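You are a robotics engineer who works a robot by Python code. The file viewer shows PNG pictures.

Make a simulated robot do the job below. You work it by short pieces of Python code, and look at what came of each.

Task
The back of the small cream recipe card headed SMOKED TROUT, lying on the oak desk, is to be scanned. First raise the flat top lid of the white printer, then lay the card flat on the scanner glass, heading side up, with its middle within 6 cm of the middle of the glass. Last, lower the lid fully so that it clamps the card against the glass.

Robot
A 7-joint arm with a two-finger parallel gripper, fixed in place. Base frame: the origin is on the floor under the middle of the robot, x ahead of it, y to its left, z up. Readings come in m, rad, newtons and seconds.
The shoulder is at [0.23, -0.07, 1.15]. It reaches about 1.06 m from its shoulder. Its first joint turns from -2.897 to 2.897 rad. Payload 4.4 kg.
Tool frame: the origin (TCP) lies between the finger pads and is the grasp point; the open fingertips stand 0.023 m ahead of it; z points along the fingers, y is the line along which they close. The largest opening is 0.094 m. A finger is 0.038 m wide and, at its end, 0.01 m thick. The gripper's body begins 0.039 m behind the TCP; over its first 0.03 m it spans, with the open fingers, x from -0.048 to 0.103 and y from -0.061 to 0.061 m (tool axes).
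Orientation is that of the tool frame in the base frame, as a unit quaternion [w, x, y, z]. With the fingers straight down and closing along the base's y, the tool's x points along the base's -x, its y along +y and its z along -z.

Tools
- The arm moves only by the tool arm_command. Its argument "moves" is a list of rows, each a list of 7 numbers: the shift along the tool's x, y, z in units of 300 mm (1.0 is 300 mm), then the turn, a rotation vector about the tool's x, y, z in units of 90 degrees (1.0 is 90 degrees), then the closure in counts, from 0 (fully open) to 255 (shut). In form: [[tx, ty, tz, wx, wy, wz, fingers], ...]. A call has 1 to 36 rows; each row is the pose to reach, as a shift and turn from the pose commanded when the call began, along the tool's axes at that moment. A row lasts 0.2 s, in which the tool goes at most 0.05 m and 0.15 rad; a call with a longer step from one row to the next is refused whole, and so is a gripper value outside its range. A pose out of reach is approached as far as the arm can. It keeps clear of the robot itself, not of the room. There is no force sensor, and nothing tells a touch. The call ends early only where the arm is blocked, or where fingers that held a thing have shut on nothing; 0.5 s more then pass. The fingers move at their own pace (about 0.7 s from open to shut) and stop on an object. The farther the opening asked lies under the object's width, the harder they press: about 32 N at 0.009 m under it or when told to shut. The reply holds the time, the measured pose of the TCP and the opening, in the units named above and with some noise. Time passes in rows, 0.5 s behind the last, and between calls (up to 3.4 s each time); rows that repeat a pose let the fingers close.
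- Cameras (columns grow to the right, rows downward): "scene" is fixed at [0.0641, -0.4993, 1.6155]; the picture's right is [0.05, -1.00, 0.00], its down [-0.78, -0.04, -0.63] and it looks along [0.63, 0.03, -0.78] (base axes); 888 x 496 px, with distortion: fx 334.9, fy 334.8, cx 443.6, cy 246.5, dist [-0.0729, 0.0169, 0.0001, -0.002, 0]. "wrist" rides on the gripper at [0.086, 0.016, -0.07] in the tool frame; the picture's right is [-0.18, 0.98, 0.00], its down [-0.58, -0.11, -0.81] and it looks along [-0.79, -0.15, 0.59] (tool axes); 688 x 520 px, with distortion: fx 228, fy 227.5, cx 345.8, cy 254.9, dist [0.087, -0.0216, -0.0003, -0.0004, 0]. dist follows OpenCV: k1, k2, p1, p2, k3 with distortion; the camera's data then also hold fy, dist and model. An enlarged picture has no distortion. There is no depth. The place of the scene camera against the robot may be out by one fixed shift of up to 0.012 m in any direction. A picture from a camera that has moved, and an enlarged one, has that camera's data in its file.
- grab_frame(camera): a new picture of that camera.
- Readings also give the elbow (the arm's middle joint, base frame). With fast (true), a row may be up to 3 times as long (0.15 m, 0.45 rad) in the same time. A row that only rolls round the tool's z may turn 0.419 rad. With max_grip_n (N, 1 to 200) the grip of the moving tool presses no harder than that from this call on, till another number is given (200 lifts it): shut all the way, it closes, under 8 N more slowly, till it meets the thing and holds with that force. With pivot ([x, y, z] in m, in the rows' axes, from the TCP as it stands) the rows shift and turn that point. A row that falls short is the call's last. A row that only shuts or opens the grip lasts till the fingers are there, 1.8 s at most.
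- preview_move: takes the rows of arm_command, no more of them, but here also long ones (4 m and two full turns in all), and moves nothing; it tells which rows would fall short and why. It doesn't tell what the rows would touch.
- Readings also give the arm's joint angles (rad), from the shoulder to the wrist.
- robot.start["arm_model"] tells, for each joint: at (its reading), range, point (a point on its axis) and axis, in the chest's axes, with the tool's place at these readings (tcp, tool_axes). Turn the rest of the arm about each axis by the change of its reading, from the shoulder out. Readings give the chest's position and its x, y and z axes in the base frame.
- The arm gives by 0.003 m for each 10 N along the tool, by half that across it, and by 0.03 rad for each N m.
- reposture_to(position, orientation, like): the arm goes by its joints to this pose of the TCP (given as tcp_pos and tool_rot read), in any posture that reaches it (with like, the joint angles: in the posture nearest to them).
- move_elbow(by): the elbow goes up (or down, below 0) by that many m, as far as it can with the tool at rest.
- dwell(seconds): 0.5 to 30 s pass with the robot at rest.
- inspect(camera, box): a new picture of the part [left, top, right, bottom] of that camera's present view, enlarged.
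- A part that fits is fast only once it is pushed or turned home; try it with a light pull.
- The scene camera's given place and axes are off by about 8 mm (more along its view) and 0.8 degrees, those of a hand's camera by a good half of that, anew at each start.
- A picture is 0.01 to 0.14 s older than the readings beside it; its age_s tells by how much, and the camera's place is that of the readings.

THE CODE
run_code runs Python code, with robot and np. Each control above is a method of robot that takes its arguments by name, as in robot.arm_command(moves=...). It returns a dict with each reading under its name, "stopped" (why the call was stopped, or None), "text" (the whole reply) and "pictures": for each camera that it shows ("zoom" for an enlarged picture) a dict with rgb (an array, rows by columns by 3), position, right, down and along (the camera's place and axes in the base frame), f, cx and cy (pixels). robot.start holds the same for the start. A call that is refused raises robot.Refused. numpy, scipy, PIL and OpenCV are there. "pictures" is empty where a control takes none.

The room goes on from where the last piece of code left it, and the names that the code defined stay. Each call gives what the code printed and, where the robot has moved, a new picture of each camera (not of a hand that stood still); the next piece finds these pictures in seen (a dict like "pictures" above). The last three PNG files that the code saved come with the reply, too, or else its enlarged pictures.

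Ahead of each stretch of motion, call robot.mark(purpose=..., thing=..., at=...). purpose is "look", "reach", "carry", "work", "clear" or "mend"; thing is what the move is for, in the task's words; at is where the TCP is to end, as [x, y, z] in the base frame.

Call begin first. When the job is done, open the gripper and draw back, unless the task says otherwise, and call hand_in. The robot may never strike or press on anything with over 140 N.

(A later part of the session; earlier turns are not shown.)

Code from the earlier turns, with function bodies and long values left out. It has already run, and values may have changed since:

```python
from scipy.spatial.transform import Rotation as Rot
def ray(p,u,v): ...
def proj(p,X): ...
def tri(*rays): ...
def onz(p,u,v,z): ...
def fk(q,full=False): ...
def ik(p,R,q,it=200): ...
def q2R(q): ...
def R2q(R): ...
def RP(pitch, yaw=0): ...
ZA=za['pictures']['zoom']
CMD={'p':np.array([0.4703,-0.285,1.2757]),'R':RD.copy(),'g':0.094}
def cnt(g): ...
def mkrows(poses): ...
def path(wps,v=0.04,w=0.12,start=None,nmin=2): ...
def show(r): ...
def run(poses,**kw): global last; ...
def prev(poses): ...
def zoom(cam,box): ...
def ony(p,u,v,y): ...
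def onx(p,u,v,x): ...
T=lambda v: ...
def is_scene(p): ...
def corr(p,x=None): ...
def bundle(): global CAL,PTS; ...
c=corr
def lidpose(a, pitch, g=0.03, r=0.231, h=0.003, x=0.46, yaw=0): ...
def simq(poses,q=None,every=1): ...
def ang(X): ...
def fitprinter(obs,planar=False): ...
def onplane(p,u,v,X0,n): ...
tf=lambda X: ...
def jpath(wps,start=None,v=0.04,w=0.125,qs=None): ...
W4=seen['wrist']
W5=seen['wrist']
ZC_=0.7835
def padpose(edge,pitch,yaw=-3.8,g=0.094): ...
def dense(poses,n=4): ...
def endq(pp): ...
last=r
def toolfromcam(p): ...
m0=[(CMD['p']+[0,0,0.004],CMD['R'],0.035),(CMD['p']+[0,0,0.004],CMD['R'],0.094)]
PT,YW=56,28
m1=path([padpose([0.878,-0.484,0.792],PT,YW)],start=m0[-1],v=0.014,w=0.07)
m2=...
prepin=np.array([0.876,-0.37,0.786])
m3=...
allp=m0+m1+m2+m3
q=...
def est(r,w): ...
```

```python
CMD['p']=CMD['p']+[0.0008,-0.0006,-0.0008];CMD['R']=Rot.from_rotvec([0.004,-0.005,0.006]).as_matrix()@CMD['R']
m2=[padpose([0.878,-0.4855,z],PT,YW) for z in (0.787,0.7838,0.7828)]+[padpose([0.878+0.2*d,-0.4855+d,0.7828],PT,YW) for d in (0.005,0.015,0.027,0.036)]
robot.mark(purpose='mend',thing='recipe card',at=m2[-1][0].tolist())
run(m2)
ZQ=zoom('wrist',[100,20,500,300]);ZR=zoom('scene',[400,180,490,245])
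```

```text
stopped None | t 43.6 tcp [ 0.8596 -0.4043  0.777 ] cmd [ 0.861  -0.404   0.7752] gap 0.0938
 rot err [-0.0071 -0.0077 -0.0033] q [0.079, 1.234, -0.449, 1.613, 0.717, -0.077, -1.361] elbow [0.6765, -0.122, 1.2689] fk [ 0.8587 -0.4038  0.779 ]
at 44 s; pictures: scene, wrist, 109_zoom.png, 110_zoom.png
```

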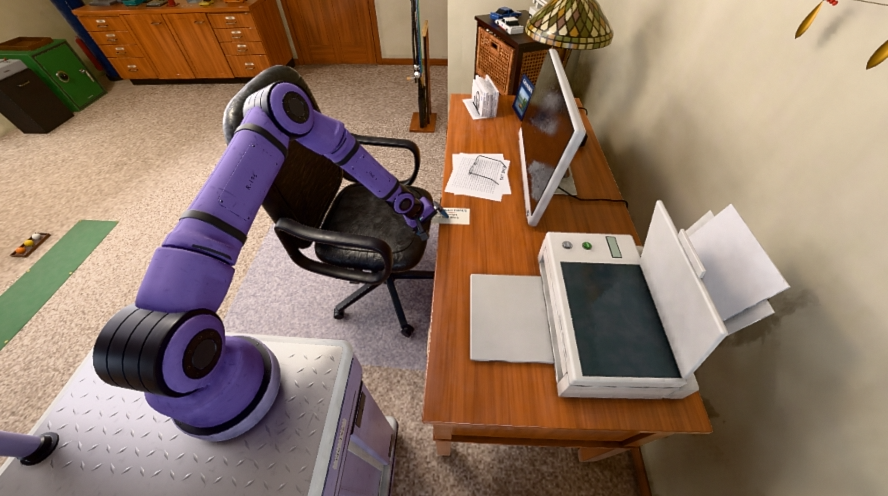

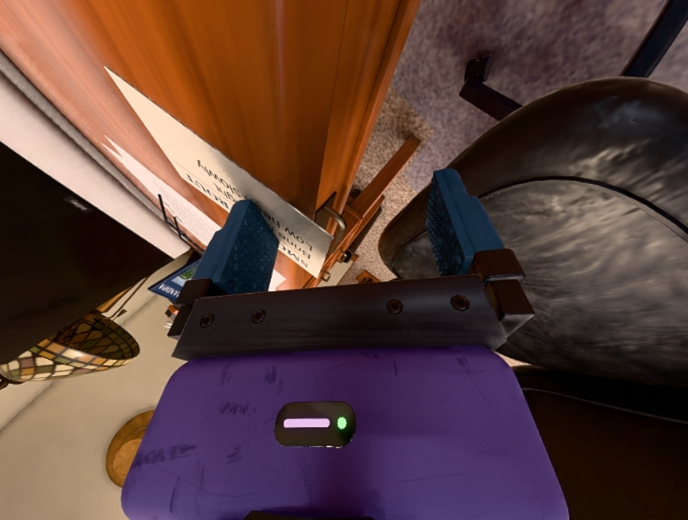

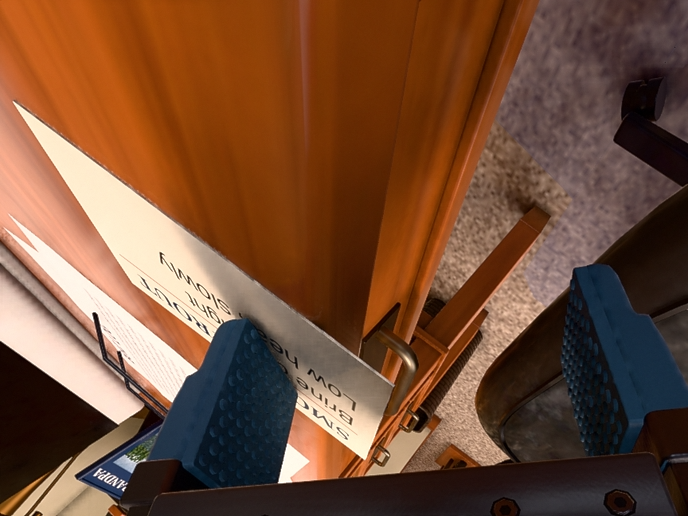

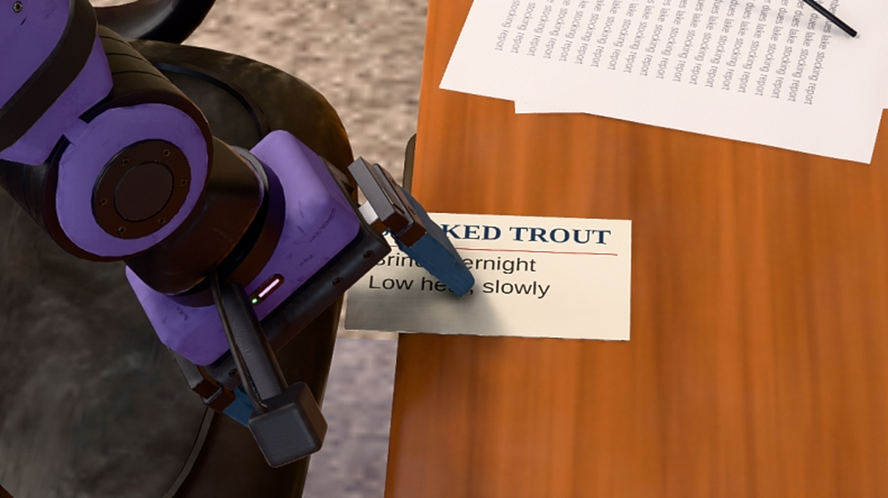

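```python
k2=np.array([onz(c(ZR),*p,ZC_) for p in [(344,329),(630,341),(632,220),(399,332)]]);print(k2)
k=[onz(c(ZQ),*p,ZC_) for p in [(394,385),(365,459),(12,100)]];print(np.array(k))
prepin=np.array([0.886,-0.372,0.786])
m3=path([padpose([0.885,-0.447,0.796],PT-1,YW+1),([0.925,-0.362,0.818],RP(18,32),0.05),(prepin,RP(0,-1),0.024)])
q=np.array(last['joint angles'])
for i,(p,R,g) in enumerate(dense(m3)):
    q,e=ik(p,R,q)
    if i%4==3: print(i//4,p,np.round(q,2),'wrist',np.round(fk(q,True)[2][5],3),'low tip',np.round(p+R@[.019,g/2,.023],3),'up tip',np.round(p+R@[.019,-g/2,.023],3),'cam',np.round(p+R@[.103,.016,-.07],3))
prev(m3)
```

```text
[[ 0.8456 -0.4081  0.7835]
 [ 0.8442 -0.535   0.7835]
 [ 0.9203 -0.5353  0.7835]
 [ 0.8449 -0.4327  0.7835]]
[[ 0.8444 -0.4081  0.7835]
 [ 0.9194 -0.4081  0.7835]
 [ 0.8453 -0.5336  0.7835]]
0 [ 0.8601 -0.402   0.7876] [ 0.08  1.21 -0.44  1.63  0.7  -0.09 -1.37] wrist [ 0.811 -0.313  0.932] low tip [ 0.831 -0.389  0.742] up tip [ 0.869 -0.456  0.796] cam [ 0.744 -0.405  0.836]
1 [ 0.8644 -0.3954  0.7972] [ 0.05  1.21 -0.45  1.65  0.7  -0.17 -1.37] wrist [ 0.808 -0.298  0.934] low tip [ 0.838 -0.387  0.75 ] up tip [ 0.873 -0.448  0.808] cam [ 0.747 -0.398  0.841]
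2 [ 0.8767 -0.3865  0.8054] [-0.01  1.23 -0.49  1.66  0.75 -0.27 -1.35] wrist [ 0.811 -0.278  0.928] low tip [ 0.854 -0.385  0.759] up tip [ 0.884 -0.436  0.82 ] cam [ 0.757 -0.386  0.842]
3 [ 0.8909 -0.3785  0.8108] [-0.08  1.27 -0.54  1.65  0.81 -0.35 -1.34] wrist [ 0.817 -0.259  0.918] low tip [ 0.872 -0.384  0.766] up tip [ 0.896 -0.424  0.827] cam [ 0.769 -0.376  0.84 ]
4 [ 0.9052 -0.3712  0.8145] [-0.15  1.32 -0.6   1.63  0.9  -0.42 -1.35] wrist [ 0.825 -0.242  0.905] low tip [ 0.89  -0.383  0.773] up tip [ 0.908 -0.413  0.832] cam [ 0.782 -0.367  0.836]
5 [ 0.918  -0.3651  0.817 ] [-0.2   1.38 -0.65  1.59  1.   -0.49 -1.38] wrist [ 0.832 -0.228  0.889] low tip [ 0.907 -0.383  0.781] up tip [ 0.919 -0.403  0.834] cam [ 0.793 -0.36   0.831]
6 [ 0.925 -0.362  0.818] [-0.24  1.43 -0.68  1.57  1.09 -0.58 -1.4 ] wrist [ 0.836 -0.219  0.871] low tip [ 0.917 -0.384  0.788] up tip [ 0.924 -0.397  0.835] cam [ 0.8   -0.356  0.824]
7 [ 0.9229 -0.3622  0.8157] [-0.26  1.49 -0.71  1.53  1.27 -0.65 -1.5 ] wrist [ 0.84  -0.21   0.852] low tip [ 0.915 -0.387  0.791] up tip [ 0.919 -0.395  0.831] cam [ 0.798 -0.349  0.815]
8 [ 0.9186 -0.3629  0.8114] [-0.26  1.51 -0.69  1.48  1.47 -0.72 -1.64] wrist [ 0.849 -0.202  0.837] low tip [ 0.909 -0.389  0.79 ] up tip [ 0.911 -0.394  0.826] cam [ 0.796 -0.338  0.807]
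9 [ 0.9127 -0.3642  0.8062] [-0.24  1.53 -0.66  1.43  1.62 -0.82 -1.78] wrist [ 0.86  -0.196  0.823] low tip [ 0.901 -0.39   0.788] up tip [ 0.902 -0.393  0.82 ] cam [ 0.793 -0.327  0.798]
10 [ 0.9054 -0.3661  0.8002] [-0.21  1.54 -0.62  1.37  1.75 -0.92 -1.88] wrist [ 0.87  -0.193  0.81 ] low tip [ 0.891 -0.392  0.785] up tip [ 0.892 -0.393  0.814] cam [ 0.79  -0.317  0.789]
11 [ 0.8965 -0.3687  0.7935] [-0.18  1.56 -0.58  1.31  1.85 -1.02 -1.96] wrist [ 0.88  -0.192  0.798] low tip [ 0.88  -0.393  0.78 ] up tip [ 0.88  -0.394  0.806] cam [ 0.787 -0.308  0.78 ]
12 [ 0.8897 -0.3708  0.7886] [-0.16  1.58 -0.56  1.27  1.91 -1.08 -2.  ] wrist [ 0.886 -0.194  0.79 ] low tip [ 0.871 -0.394  0.776] up tip [ 0.871 -0.394  0.801] cam [ 0.785 -0.303  0.773]
13 [ 0.886 -0.372  0.786] [-0.15  1.58 -0.55  1.25  1.94 -1.11 -2.02] wrist [ 0.889 -0.195  0.786] low tip [ 0.867 -0.395  0.774] up tip [ 0.867 -0.395  0.798] cam [ 0.784 -0.3    0.77 ]
every row is in reach
at 44 s; pictures: scene, wrist
```

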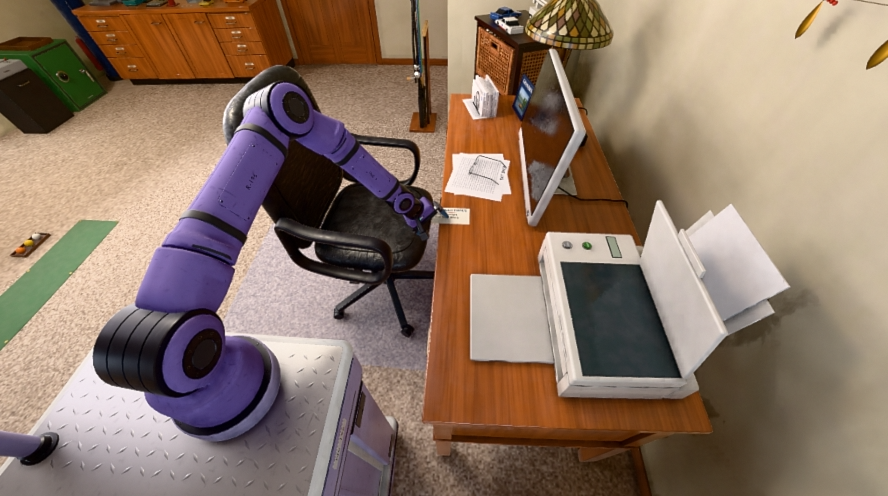

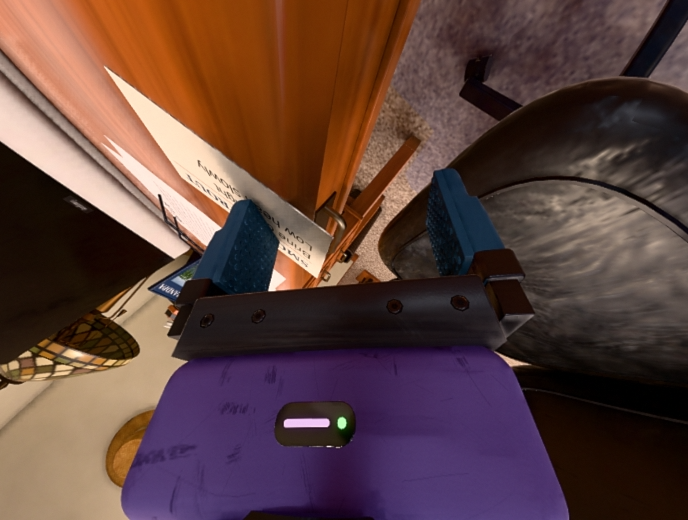

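```python
robot.mark(purpose='reach',thing='recipe card',at=[0.884,-0.404,0.784])
run(m3[:10])
ZR=zoom('scene',[310,160,490,290])
```

```text
stopped None | t 46.5 tcp [ 0.9136 -0.3659  0.806 ] cmd [ 0.9127 -0.3642  0.8062] gap 0.0318
 rot err [-0.0012  0.002  -0.0042] q [-0.227, 1.515, -0.639, 1.431, 1.606, -0.834, -1.777] elbow [0.6911, 0.0087, 1.1427] fk [ 0.9113 -0.3657  0.8092]
at 47 s; pictures: scene, wrist, 115_zoom.png
```

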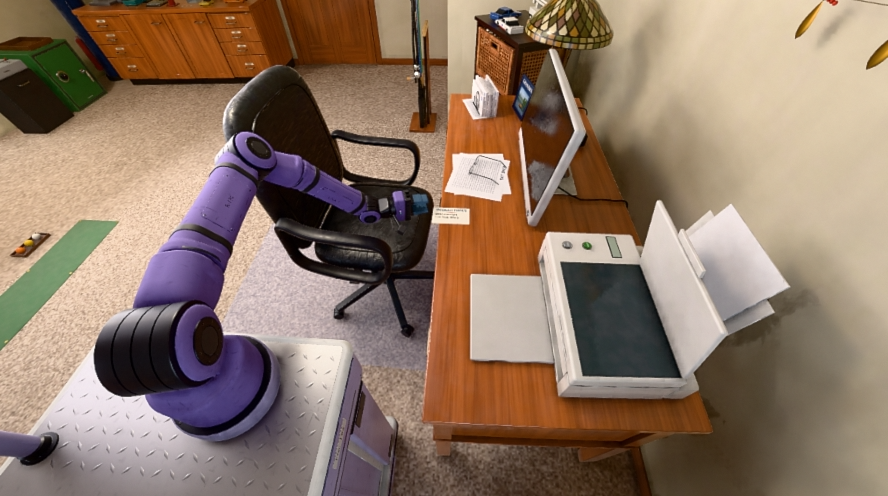

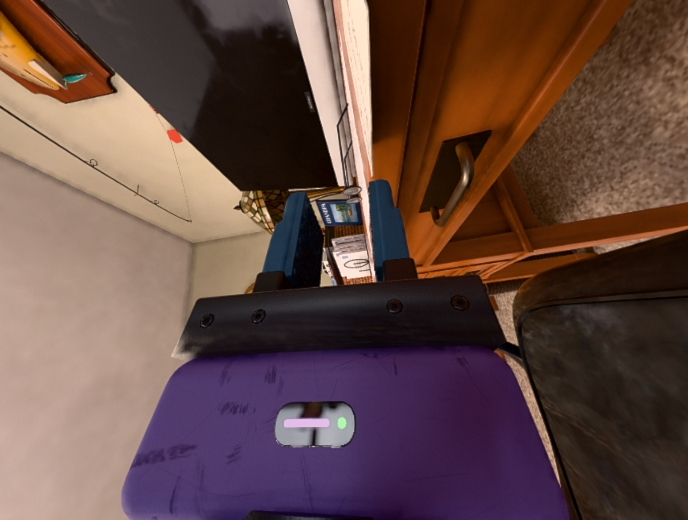

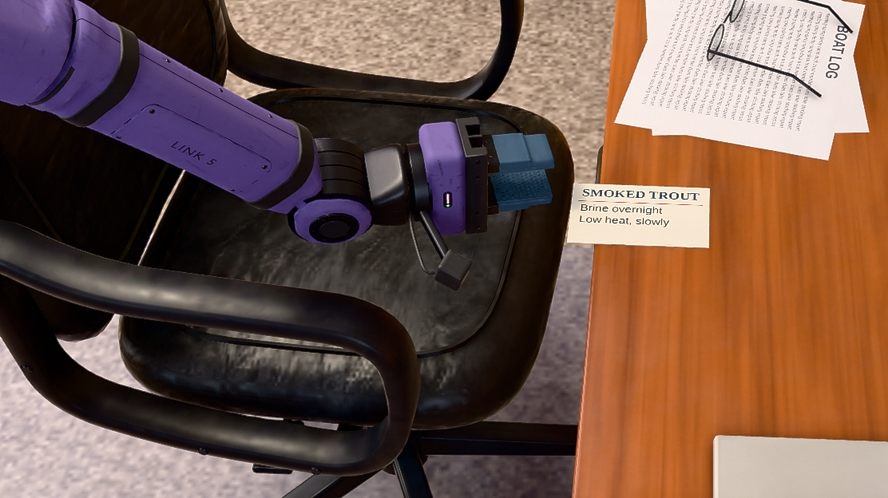

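```python
pin=np.array([0.883,-0.403,0.7843])
pp=path([([0.887,-0.374,0.7865],RP(0.5,0.5),0.024),(pin,RP(0,-0.5),0.02)],v=0.018,w=0.1)
for p,R,g in pp:print(p+R@[.019,g/2,.023])
run(pp)
ZQ=zoom('wrist',[260,100,440,280]);ZR=zoom('scene',[390,180,490,250])
est(last,robot.grab_frame(camera='wrist')['pictures']['wrist'])
```

```text
[ 0.8976 -0.3903  0.7868]
[ 0.8912 -0.3902  0.7839]
[ 0.8817 -0.3909  0.7795]
[ 0.8715 -0.3942  0.7752]
[ 0.8652 -0.4088  0.7739]
[ 0.864  -0.4201  0.7741]
[ 0.8638 -0.4258  0.7743]
stopped None | t 49.0 tcp [ 0.884  -0.4034  0.7839] cmd [ 0.883  -0.403   0.7843] gap 0.0188
 rot err [ 0.0028 -0.0028  0.0002] q [-0.098, 1.578, -0.548, 1.246, 1.878, -1.093, -1.99] elbow [0.6979, -0.0469, 1.1108] fk [ 0.8818 -0.4028  0.7869]
read [ 0.001  -0.0004 -0.0004] [ 0.0028 -0.0028  0.0002]
cam [-0.0001  0.0007 -0.001 ] [ 0.0021 -0.0009  0.0017]
fk [-0.0002 -0.0008 -0.0002] [ 0.0033 -0.004  -0.0016]
at 49 s; pictures: scene, wrist, 118_zoom.png, 119_zoom.png
```

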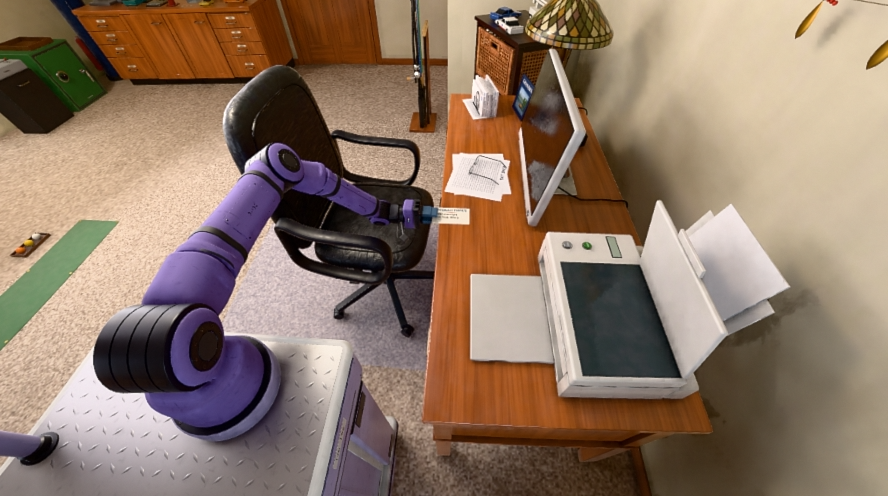

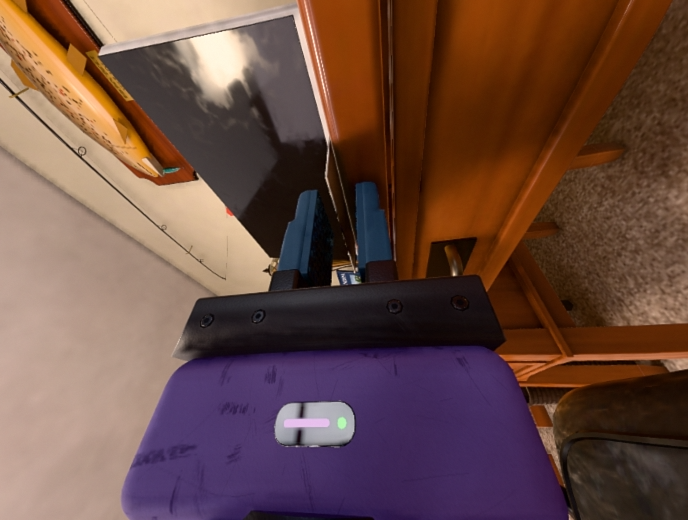

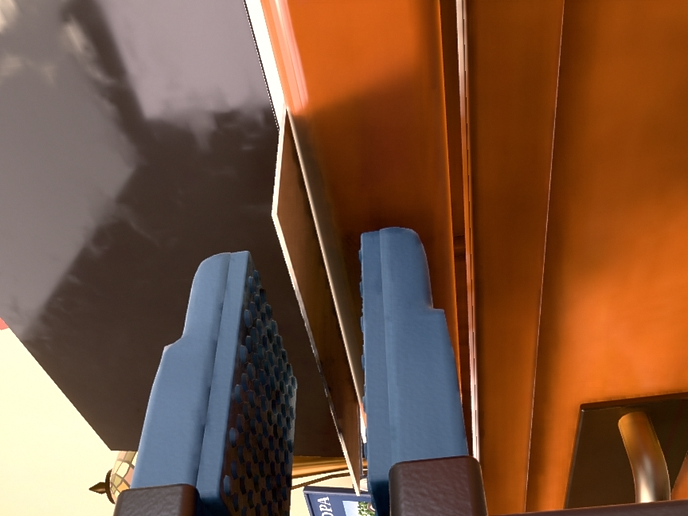

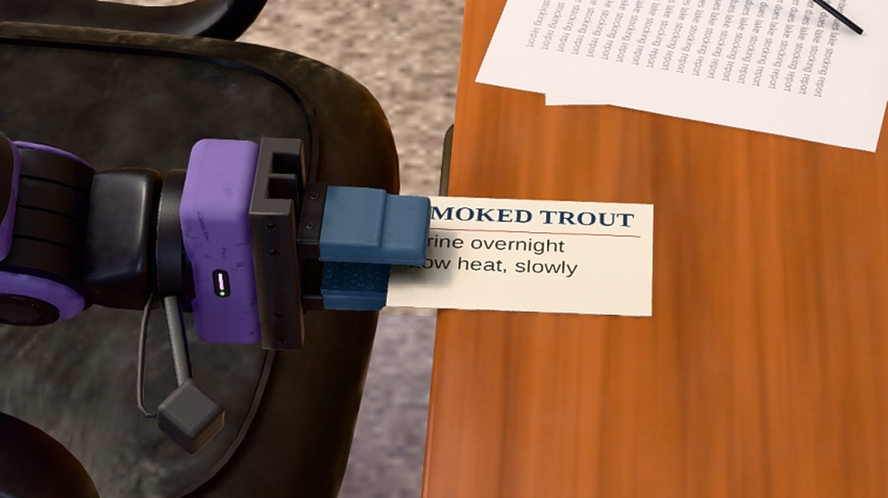

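```python
print(onx(c(ZQ),274,215,0.845),ony(c(ZQ),305,242,-0.426))
robot.mark(purpose='reach',thing='recipe card',at=pin.tolist())
run([(pin,CMD['R'],0.0)])
robot.mark(purpose='carry',thing='recipe card',at=[0.46,-0.81,0.94])
run([(pin+[0,0,d],CMD['R'],0.0) for d in (0.004,0.014,0.028)])
ZQ=zoom('wrist',[220,0,460,280]);ZR=zoom('scene',[390,170,490,240])
```

```text
[ 0.845  -0.4055  0.782 ] [ 0.8649 -0.426   0.7828]
stopped None | t 49.6 tcp [ 0.883  -0.4034  0.7839] cmd [ 0.883  -0.403   0.7843] gap 0.0005
 rot err [ 0.0042 -0.      0.0002] q [-0.098, 1.578, -0.55, 1.248, 1.878, -1.091, -1.991] elbow [0.6979, -0.0469, 1.1108] fk [ 0.8811 -0.4038  0.7871]
stopped None | t 50.6 tcp [ 0.8827 -0.404   0.8116] cmd [ 0.883  -0.403   0.8123] gap 0.0006
 rot err [ 0.0042 -0.      0.0002] q [-0.119, 1.529, -0.572, 1.304, 1.878, -1.066, -1.995] elbow [0.6982, -0.0379, 1.1334] fk [ 0.8817 -0.4031  0.8148]
at 51 s; pictures: scene, wrist, 124_zoom.png, 125_zoom.png
```

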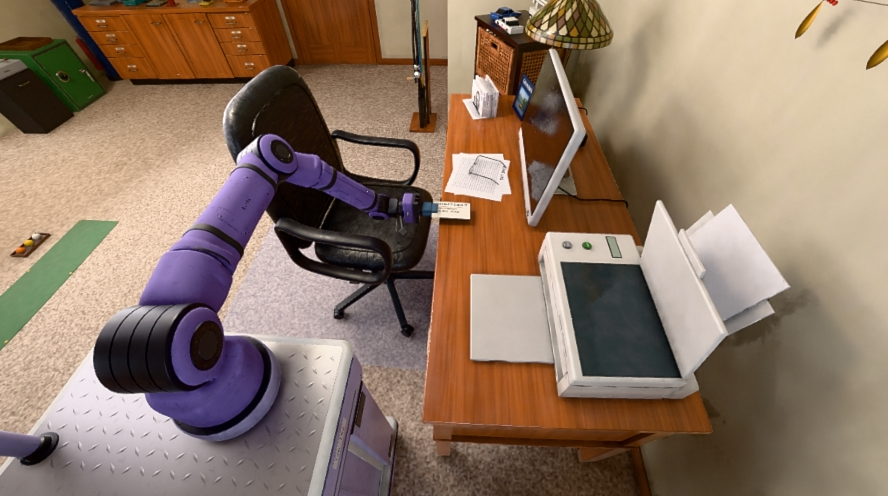

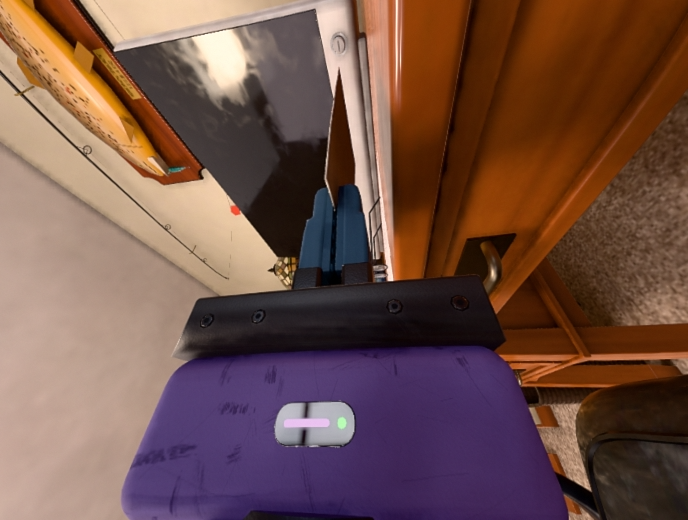

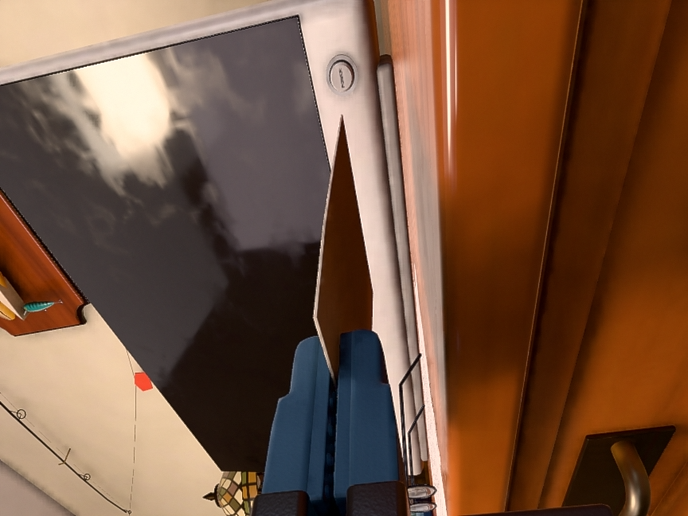

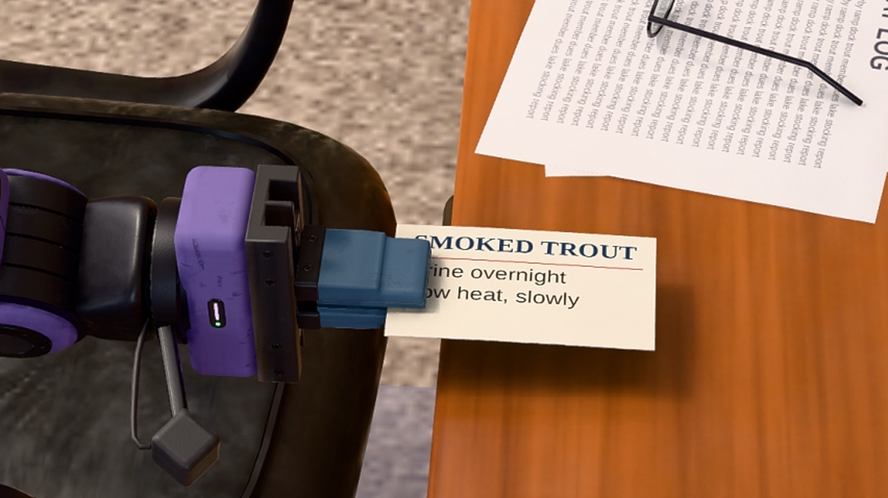

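```python
def cardintool(Z,pts):
    p,R=toolfromcam(Z)
    return [R.T@(onplane(c(Z),u,v,p+R@[0.0381,0,0],R[:,0])-p) for u,v in pts]
print(cardintool(ZQ,[(342,115),(315,317)]))
print([onz(c(ZR),*p,0.811) for p in [(384,336),(654,350),(657,237)]])
def simd(pp,every=1):
    q=np.array(last['joint angles'])
    for i,(p,R,g) in enumerate(dense(pp)):
        q,e=ik(p,R,q)
        if i%4==3 and ((i//4)%every==0 or i//4==len(pp)-1): print(i//4,np.round(p,3),np.round(q,2),'elbow',np.round(fk(q,True)[2][3],2),'wrist',np.round(fk(q,True)[2][5],3),'card end',np.round(p+R@[0,0,.132],3))
over=np.array([0.46,-0.826,0.976])
carry=path([([0.84,-0.45,0.90],RP(5,2),0),([0.56,-0.66,0.99],RP(16,4),0),(over,RP(24,0),0)])
simd(carry);prev(carry)
```

```text
[array([0.0381, 0.0039, 0.1215]), array([0.0381, 0.0012, 0.0028])]
[array([ 0.8459, -0.408 ,  0.811 ]), array([ 0.8427, -0.5346,  0.811 ]), array([ 0.9189, -0.5355,  0.811 ])]
0 [ 0.879 -0.408  0.824] [-0.12  1.51 -0.58  1.33  1.86 -1.04 -1.99] elbow [ 0.7  -0.04  1.14] wrist [ 0.88  -0.231  0.826] card end [ 0.879 -0.54   0.822]
1 [ 0.871 -0.418  0.847] [-0.13  1.46 -0.6   1.41  1.83 -0.99 -1.96] elbow [ 0.7  -0.03  1.17] wrist [ 0.869 -0.241  0.852] card end [ 0.872 -0.55   0.843]
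2 [ 0.856 -0.434  0.879] [-0.13  1.39 -0.63  1.51  1.77 -0.91 -1.92] elbow [ 0.69 -0.03  1.2 ] wrist [ 0.851 -0.257  0.89 ] card end [ 0.859 -0.566  0.871]
3 [ 0.834 -0.455  0.904] [-0.13  1.33 -0.67  1.6   1.69 -0.83 -1.86] elbow [ 0.69 -0.04  1.23] wrist [ 0.828 -0.279  0.921] card end [ 0.839 -0.587  0.892]
4 [ 0.807 -0.477  0.922] [-0.12  1.29 -0.71  1.69  1.6  -0.76 -1.78] elbow [ 0.69 -0.04  1.25] wrist [ 0.799 -0.302  0.944] card end [ 0.813 -0.608  0.906]
5 [ 0.777 -0.498  0.937] [-0.11  1.26 -0.75  1.77  1.49 -0.7  -1.68] elbow [ 0.68 -0.05  1.26] wrist [ 0.768 -0.323  0.963] card end [ 0.784 -0.629  0.918]
6 [ 0.746 -0.519  0.95 ] [-0.09  1.24 -0.79  1.84  1.36 -0.66 -1.57] elbow [ 0.68 -0.06  1.28] wrist [ 0.736 -0.344  0.979] card end [ 0.753 -0.649  0.929]
7 [ 0.714 -0.539  0.961] [-0.06  1.21 -0.81  1.9   1.21 -0.64 -1.45] elbow [ 0.68 -0.07  1.29] wrist [ 0.704 -0.365  0.993] card end [ 0.722 -0.669  0.937]
8 [ 0.682 -0.56   0.971] [-0.    1.17 -0.81  1.96  1.06 -0.65 -1.34] elbow [ 0.67 -0.1   1.3 ] wrist [ 0.671 -0.387  1.005] card end [ 0.69  -0.689  0.945]
9 [ 0.65  -0.582  0.978] [ 0.06  1.14 -0.8   2.    0.92 -0.68 -1.26] elbow [ 0.66 -0.13  1.32] wrist [ 0.639 -0.409  1.016] card end [ 0.659 -0.711  0.95 ]
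10 [ 0.619 -0.605  0.984] [ 0.14  1.11 -0.8   2.03  0.79 -0.7  -1.19] elbow [ 0.65 -0.16  1.33] wrist [ 0.607 -0.433  1.025] card end [ 0.628 -0.733  0.954]
11 [ 0.589 -0.63   0.988] [ 0.22  1.08 -0.79  2.04  0.67 -0.72 -1.14] elbow [ 0.64 -0.19  1.34] wrist [ 0.577 -0.46   1.033] card end [ 0.598 -0.758  0.955]
12 [ 0.561 -0.658  0.99 ] [ 0.31  1.06 -0.77  2.03  0.56 -0.72 -1.1 ] elbow [ 0.62 -0.23  1.35] wrist [ 0.549 -0.489  1.039] card end [ 0.57  -0.785  0.954]
13 [ 0.537 -0.689  0.99 ] [ 0.4   1.05 -0.76  1.99  0.46 -0.71 -1.08] elbow [ 0.61 -0.26  1.36] wrist [ 0.526 -0.521  1.043] card end [ 0.545 -0.815  0.95 ]
14 [ 0.515 -0.722  0.988] [ 0.48  1.05 -0.75  1.94  0.39 -0.68 -1.06] elbow [ 0.59 -0.29  1.36] wrist [ 0.506 -0.555  1.046] card end [ 0.522 -0.847  0.945]
15 [ 0.495 -0.756  0.986] [ 0.56  1.06 -0.74  1.87  0.33 -0.63 -1.05] elbow [ 0.57 -0.32  1.35] wrist [ 0.488 -0.59   1.048] card end [ 0.5   -0.879  0.939]
16 [ 0.477 -0.791  0.982] [ 0.64  1.07 -0.72  1.79  0.28 -0.57 -1.04] elbow [ 0.55 -0.35  1.35] wrist [ 0.473 -0.627  1.049] card end [ 0.479 -0.913  0.932]
17 [ 0.465 -0.814  0.978] [ 0.69  1.09 -0.71  1.73  0.25 -0.52 -1.03] elbow [ 0.54 -0.36  1.34] wrist [ 0.464 -0.652  1.049] card end [ 0.466 -0.935  0.926]
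18 [ 0.46  -0.826  0.976] [ 0.72  1.1  -0.7   1.7   0.24 -0.5  -1.03] elbow [ 0.53 -0.37  1.34] wrist [ 0.46  -0.664  1.048] card end [ 0.46  -0.947  0.922]
every row is in reach
at 51 s; pictures: scene, wrist
```

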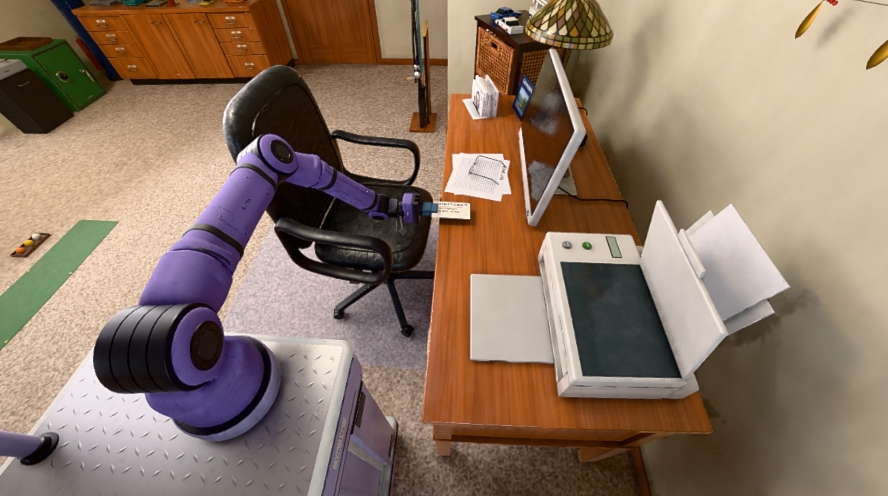

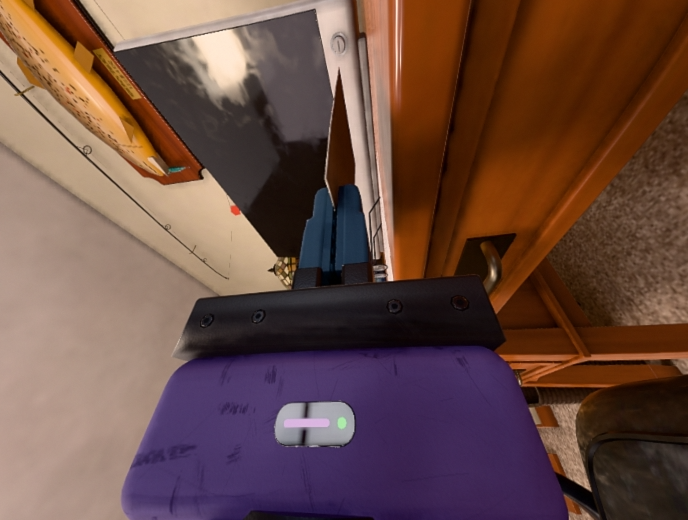

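```python
robot.mark(purpose='carry',thing='recipe card',at=[0.46,-0.828,0.964])
run(carry)
ZQ=zoom('wrist',[220,0,560,300]);ZK=zoom('scene',[520,210,760,410])
```

```text
stopped None | t 54.9 tcp [ 0.4585 -0.8261  0.9745] cmd [ 0.46  -0.826  0.976] gap 0.0006
 rot err [-0.0002 -0.      0.    ] q [0.721, 1.091, -0.698, 1.707, 0.241, -0.508, -1.038] elbow [0.532, -0.3722, 1.3378] fk [ 0.4583 -0.8238  0.9771]
at 55 s; pictures: scene, wrist, 130_zoom.png, 131_zoom.png
```

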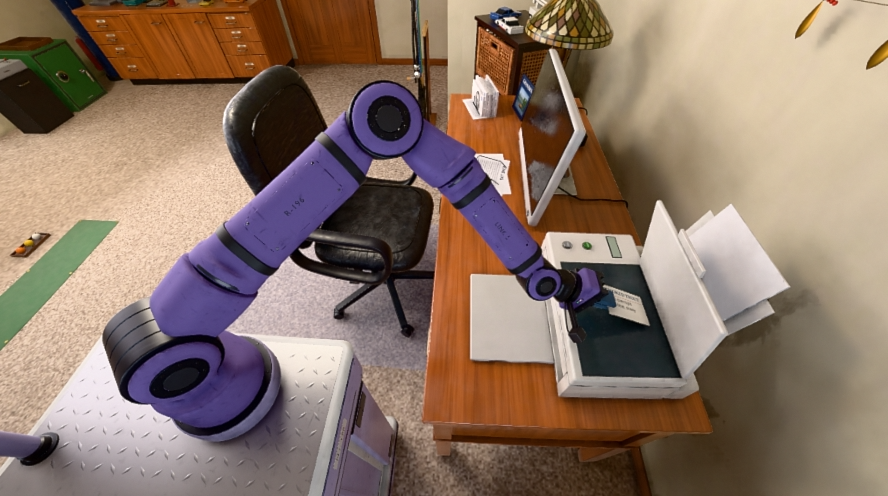

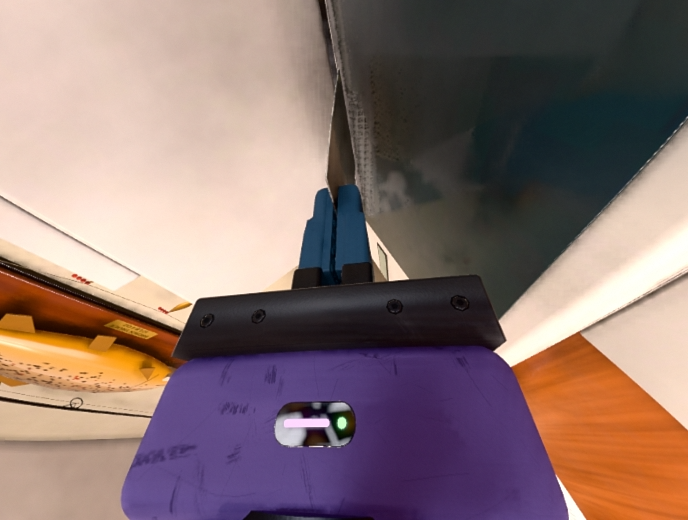

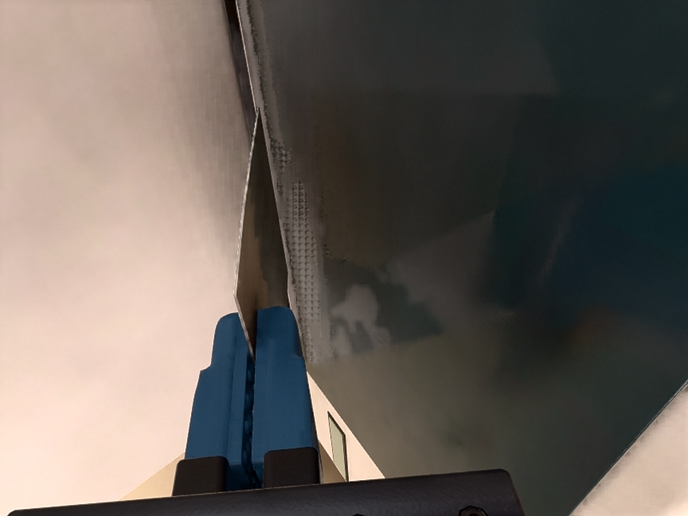

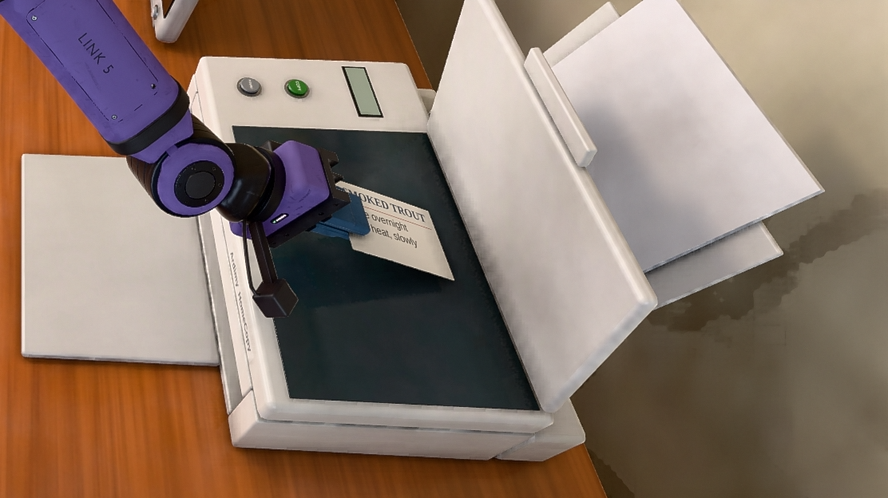

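```python
print(tri(ray(c(ZQ),260,108),ray(c(ZK),454,280)),tri(ray(c(ZQ),235,294),ray(c(ZK),353,249)))
est(last,seen['wrist'])
GL=np.array([onz(c(ZK),*p,.906) for p in [(233,127),(290,398),(539,410),(427,133)]]);print(GL,GL.mean(0))
put=np.array([0.461,-0.829,0.9665])
def lowtip(tip,pitch,g):
    R=RP(pitch);return np.array(tip)-R@[0,g/2,.023],R,g
t0=put+RP(24)@[0,.03,.023];print('low tip after opening',t0,'body edge',put+RP(24)@[0,.061,-.039])
out=path([lowtip([0.461,t0[1]+0.008,0.921],42,0.06),lowtip([0.461,t0[1]+0.04,0.921],46,0.06)],start=(put,RP(24),0.06),v=0.01,w=0.09)
simd([(put,RP(24),0.06)]+out)
for p,R,g in out:print(p+R@[0,.04,.023],p+R@[0,-.04,.023],p+R@[0,.061,-.039])
```

```text
(array([ 0.4244, -0.9463,  0.9179]), [0.0001, 0.0001]) (array([ 0.4232, -0.8316,  0.9714]), [0.0002, 0.0002])
read [-0.0015 -0.0001 -0.0015] [-0.0002 -0.      0.    ]
cam [-0.001  -0.0002 -0.0018] [-0.0029  0.0048  0.0022]
fk [-0.0007  0.0012 -0.0017] [-0.0026  0.0023  0.0014]
[[ 0.6063 -0.7711  0.906 ]
 [ 0.309  -0.7722  0.906 ]
 [ 0.3103 -0.9857  0.906 ]
 [ 0.6084 -0.9844  0.906 ]] [ 0.4585 -0.8783  0.906 ]
low tip after opening [ 0.461  -0.8378  0.9297] body edge [ 0.461  -0.7686  0.9266]
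0 [ 0.461 -0.829  0.966] [ 0.73  1.12 -0.69  1.68  0.25 -0.5  -1.04] elbow [ 0.54 -0.38  1.33] wrist [ 0.461 -0.667  1.038] card end [ 0.461 -0.95   0.913]
1 [ 0.461 -0.83   0.966] [ 0.74  1.1  -0.68  1.68  0.23 -0.47 -1.03] elbow [ 0.53 -0.38  1.33] wrist [ 0.461 -0.67   1.042] card end [ 0.461 -0.949  0.909]
2 [ 0.461 -0.831  0.964] [ 0.77  1.08 -0.65  1.66  0.19 -0.41 -1.03] elbow [ 0.52 -0.38  1.34] wrist [ 0.461 -0.676  1.049] card end [ 0.461 -0.947  0.901]
3 [ 0.461 -0.832  0.962] [ 0.81  1.05 -0.59  1.64  0.12 -0.32 -1.03] elbow [ 0.5  -0.39  1.35] wrist [ 0.461 -0.685  1.06 ] card end [ 0.461 -0.942  0.889]
4 [ 0.461 -0.833  0.96 ] [ 0.86  1.02 -0.53  1.61  0.06 -0.23 -1.03] elbow [ 0.49 -0.4   1.36] wrist [ 0.461 -0.694  1.07 ] card end [ 0.461 -0.936  0.878]
5 [ 0.461 -0.831  0.959] [ 0.91  1.   -0.46  1.59  0.02 -0.13 -1.04] elbow [ 0.47 -0.41  1.37] wrist [ 0.461 -0.702  1.08 ] card end [ 0.461 -0.928  0.868]
6 [ 0.461 -0.822  0.958] [ 0.92  0.98 -0.44  1.61  0.   -0.11 -1.05] elbow [ 0.46 -0.41  1.38] wrist [ 0.461 -0.697  1.084] card end [ 0.461 -0.915  0.865]
7 [ 0.461 -0.813  0.958] [ 0.91  0.97 -0.44  1.63  0.   -0.11 -1.05] elbow [ 0.46 -0.4   1.39] wrist [ 0.461 -0.689  1.085] card end [ 0.461 -0.905  0.864]
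8 [ 0.461 -0.807  0.958] [ 0.91  0.96 -0.44  1.65  0.   -0.12 -1.05] elbow [ 0.46 -0.4   1.39] wrist [ 0.461 -0.683  1.086] card end [ 0.461 -0.898  0.863]
9 [ 0.461 -0.803  0.958] [ 0.9   0.95 -0.44  1.66  0.01 -0.12 -1.05] elbow [ 0.46 -0.4   1.39] wrist [ 0.461 -0.68   1.086] card end [ 0.461 -0.895  0.863]
[ 0.461  -0.8331  0.9197] [ 0.461  -0.8677  0.9919] [ 0.461  -0.7682  0.9276]
[ 0.461  -0.8317  0.9181] [ 0.461  -0.8703  0.9882] [ 0.461  -0.7673  0.9296]
[ 0.461  -0.8291  0.9159] [ 0.461  -0.8733  0.9825] [ 0.461  -0.7658  0.9327]
[ 0.461  -0.8259  0.9142] [ 0.461  -0.8755  0.9769] [ 0.461  -0.7642  0.9362]
[ 0.461  -0.8207  0.9137] [ 0.461  -0.8755  0.972 ] [ 0.461  -0.7612  0.9408]
[ 0.461  -0.81    0.9139] [ 0.461  -0.8666  0.9705] [ 0.461  -0.7513  0.9429]
[ 0.461  -0.8001  0.914 ] [ 0.461  -0.8574  0.9698] [ 0.461  -0.7418  0.9438]
[ 0.461  -0.7937  0.914 ] [ 0.461  -0.8513  0.9696] [ 0.461  -0.7355  0.944 ]
[ 0.461  -0.7906  0.9141] [ 0.461  -0.8482  0.9696] [ 0.461  -0.7324  0.9441]
at 55 s; pictures: none, as the robot has not moved
```

```python
robot.mark(purpose='carry',thing='recipe card',at=put.tolist())
run([(CMD['p']+(put-CMD['p'])*s,RP(24),0) for s in (0.4,0.8,1)])
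robot.mark(purpose='clear',thing='recipe card',at=out[-1][0].tolist())
run([(put,RP(24),0.02),(put,RP(24),0.04),(put,RP(24),0.06)])
ZQ=zoom('wrist',[220,0,560,300]);ZK=zoom('scene',[520,210,760,410])
```

```text
stopped None | t 55.8 tcp [ 0.4603 -0.8286  0.9643] cmd [ 0.461  -0.829   0.9665] gap 0.0006
 rot err [-0.003   0.0039  0.0023] q [0.726, 1.112, -0.696, 1.691, 0.25, -0.511, -1.033] elbow [0.5357, -0.376, 1.3269] fk [ 0.4585 -0.8272  0.9678]
stopped None | t 57.2 tcp [ 0.4615 -0.8291  0.9644] cmd [ 0.461  -0.829   0.9665] gap 0.0596
 rot err [-0.0002 -0.0044  0.0005] q [0.73, 1.11, -0.691, 1.689, 0.246, -0.51, -1.03] elbow [0.5371, -0.3802, 1.3282] fk [ 0.459  -0.8277  0.9676]
at 57 s; pictures: scene, wrist, 135_zoom.png, 136_zoom.png
```

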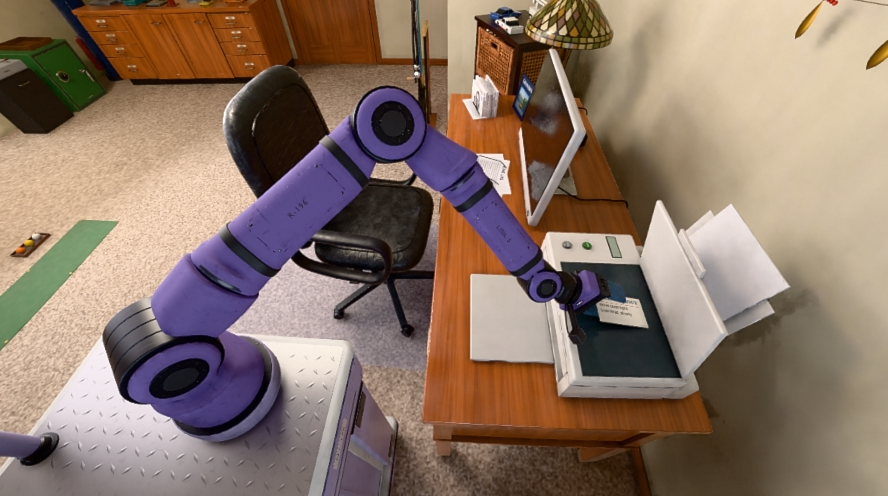

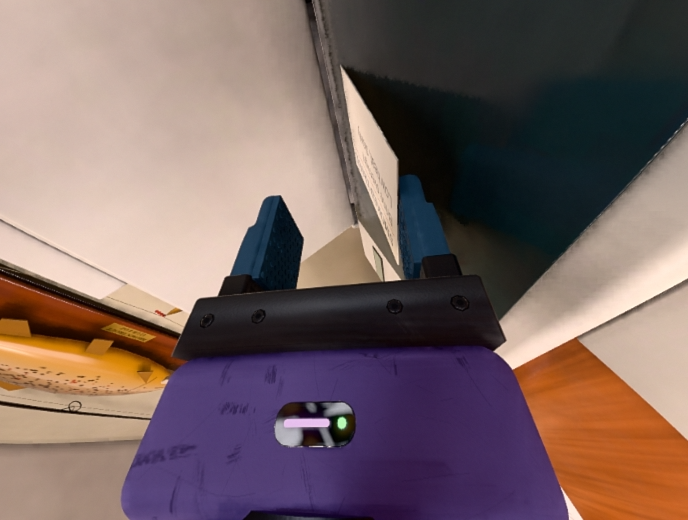

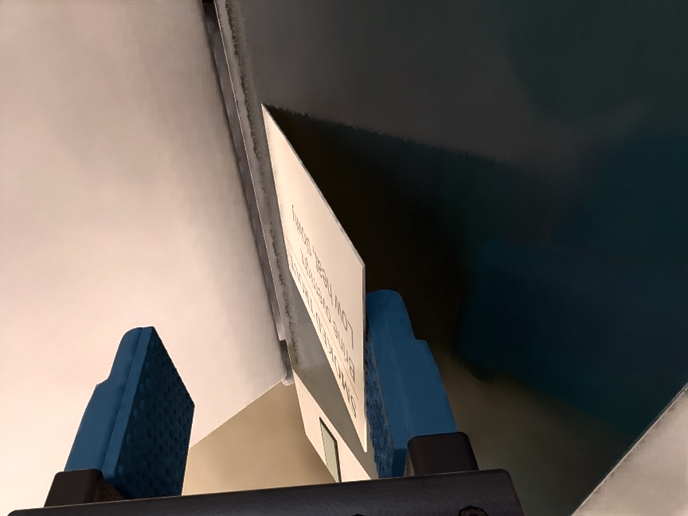

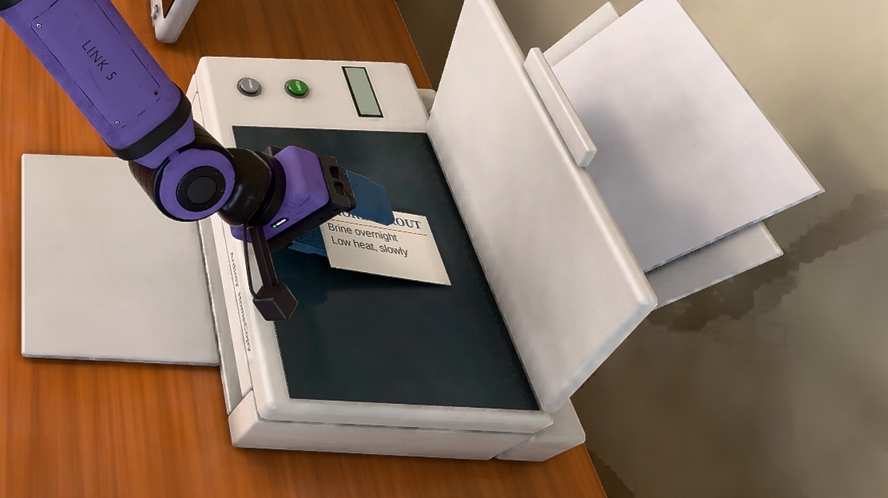

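```python
print(tri(ray(c(ZQ),261,103),ray(c(ZK),451,285)),tri(ray(c(ZQ),364,263),ray(c(ZK),330,266)))
robot.mark(purpose='clear',thing='recipe card',at=out[-1][0].tolist())
run(out)
ZQ=zoom('wrist',[220,0,560,300]);ZK=zoom('scene',[520,210,760,410])
```

```text
(array([ 0.4236, -0.9474,  0.9089]), [0.0001, 0.0001]) (array([ 0.4232, -0.8244,  0.9354]), [0.0009, 0.0009])
stopped None | t 59.5 tcp [ 0.4612 -0.804   0.9569] cmd [ 0.461  -0.8034  0.9584] gap 0.0596
 rot err [-0.0009 -0.0004 -0.0063] q [0.901, 0.949, -0.449, 1.67, -0.014, -0.124, -1.023] elbow [0.4643, -0.396, 1.3934] fk [ 0.4587 -0.8022  0.9608]
at 59 s; pictures: scene, wrist, 139_zoom.png, 140_zoom.png
```

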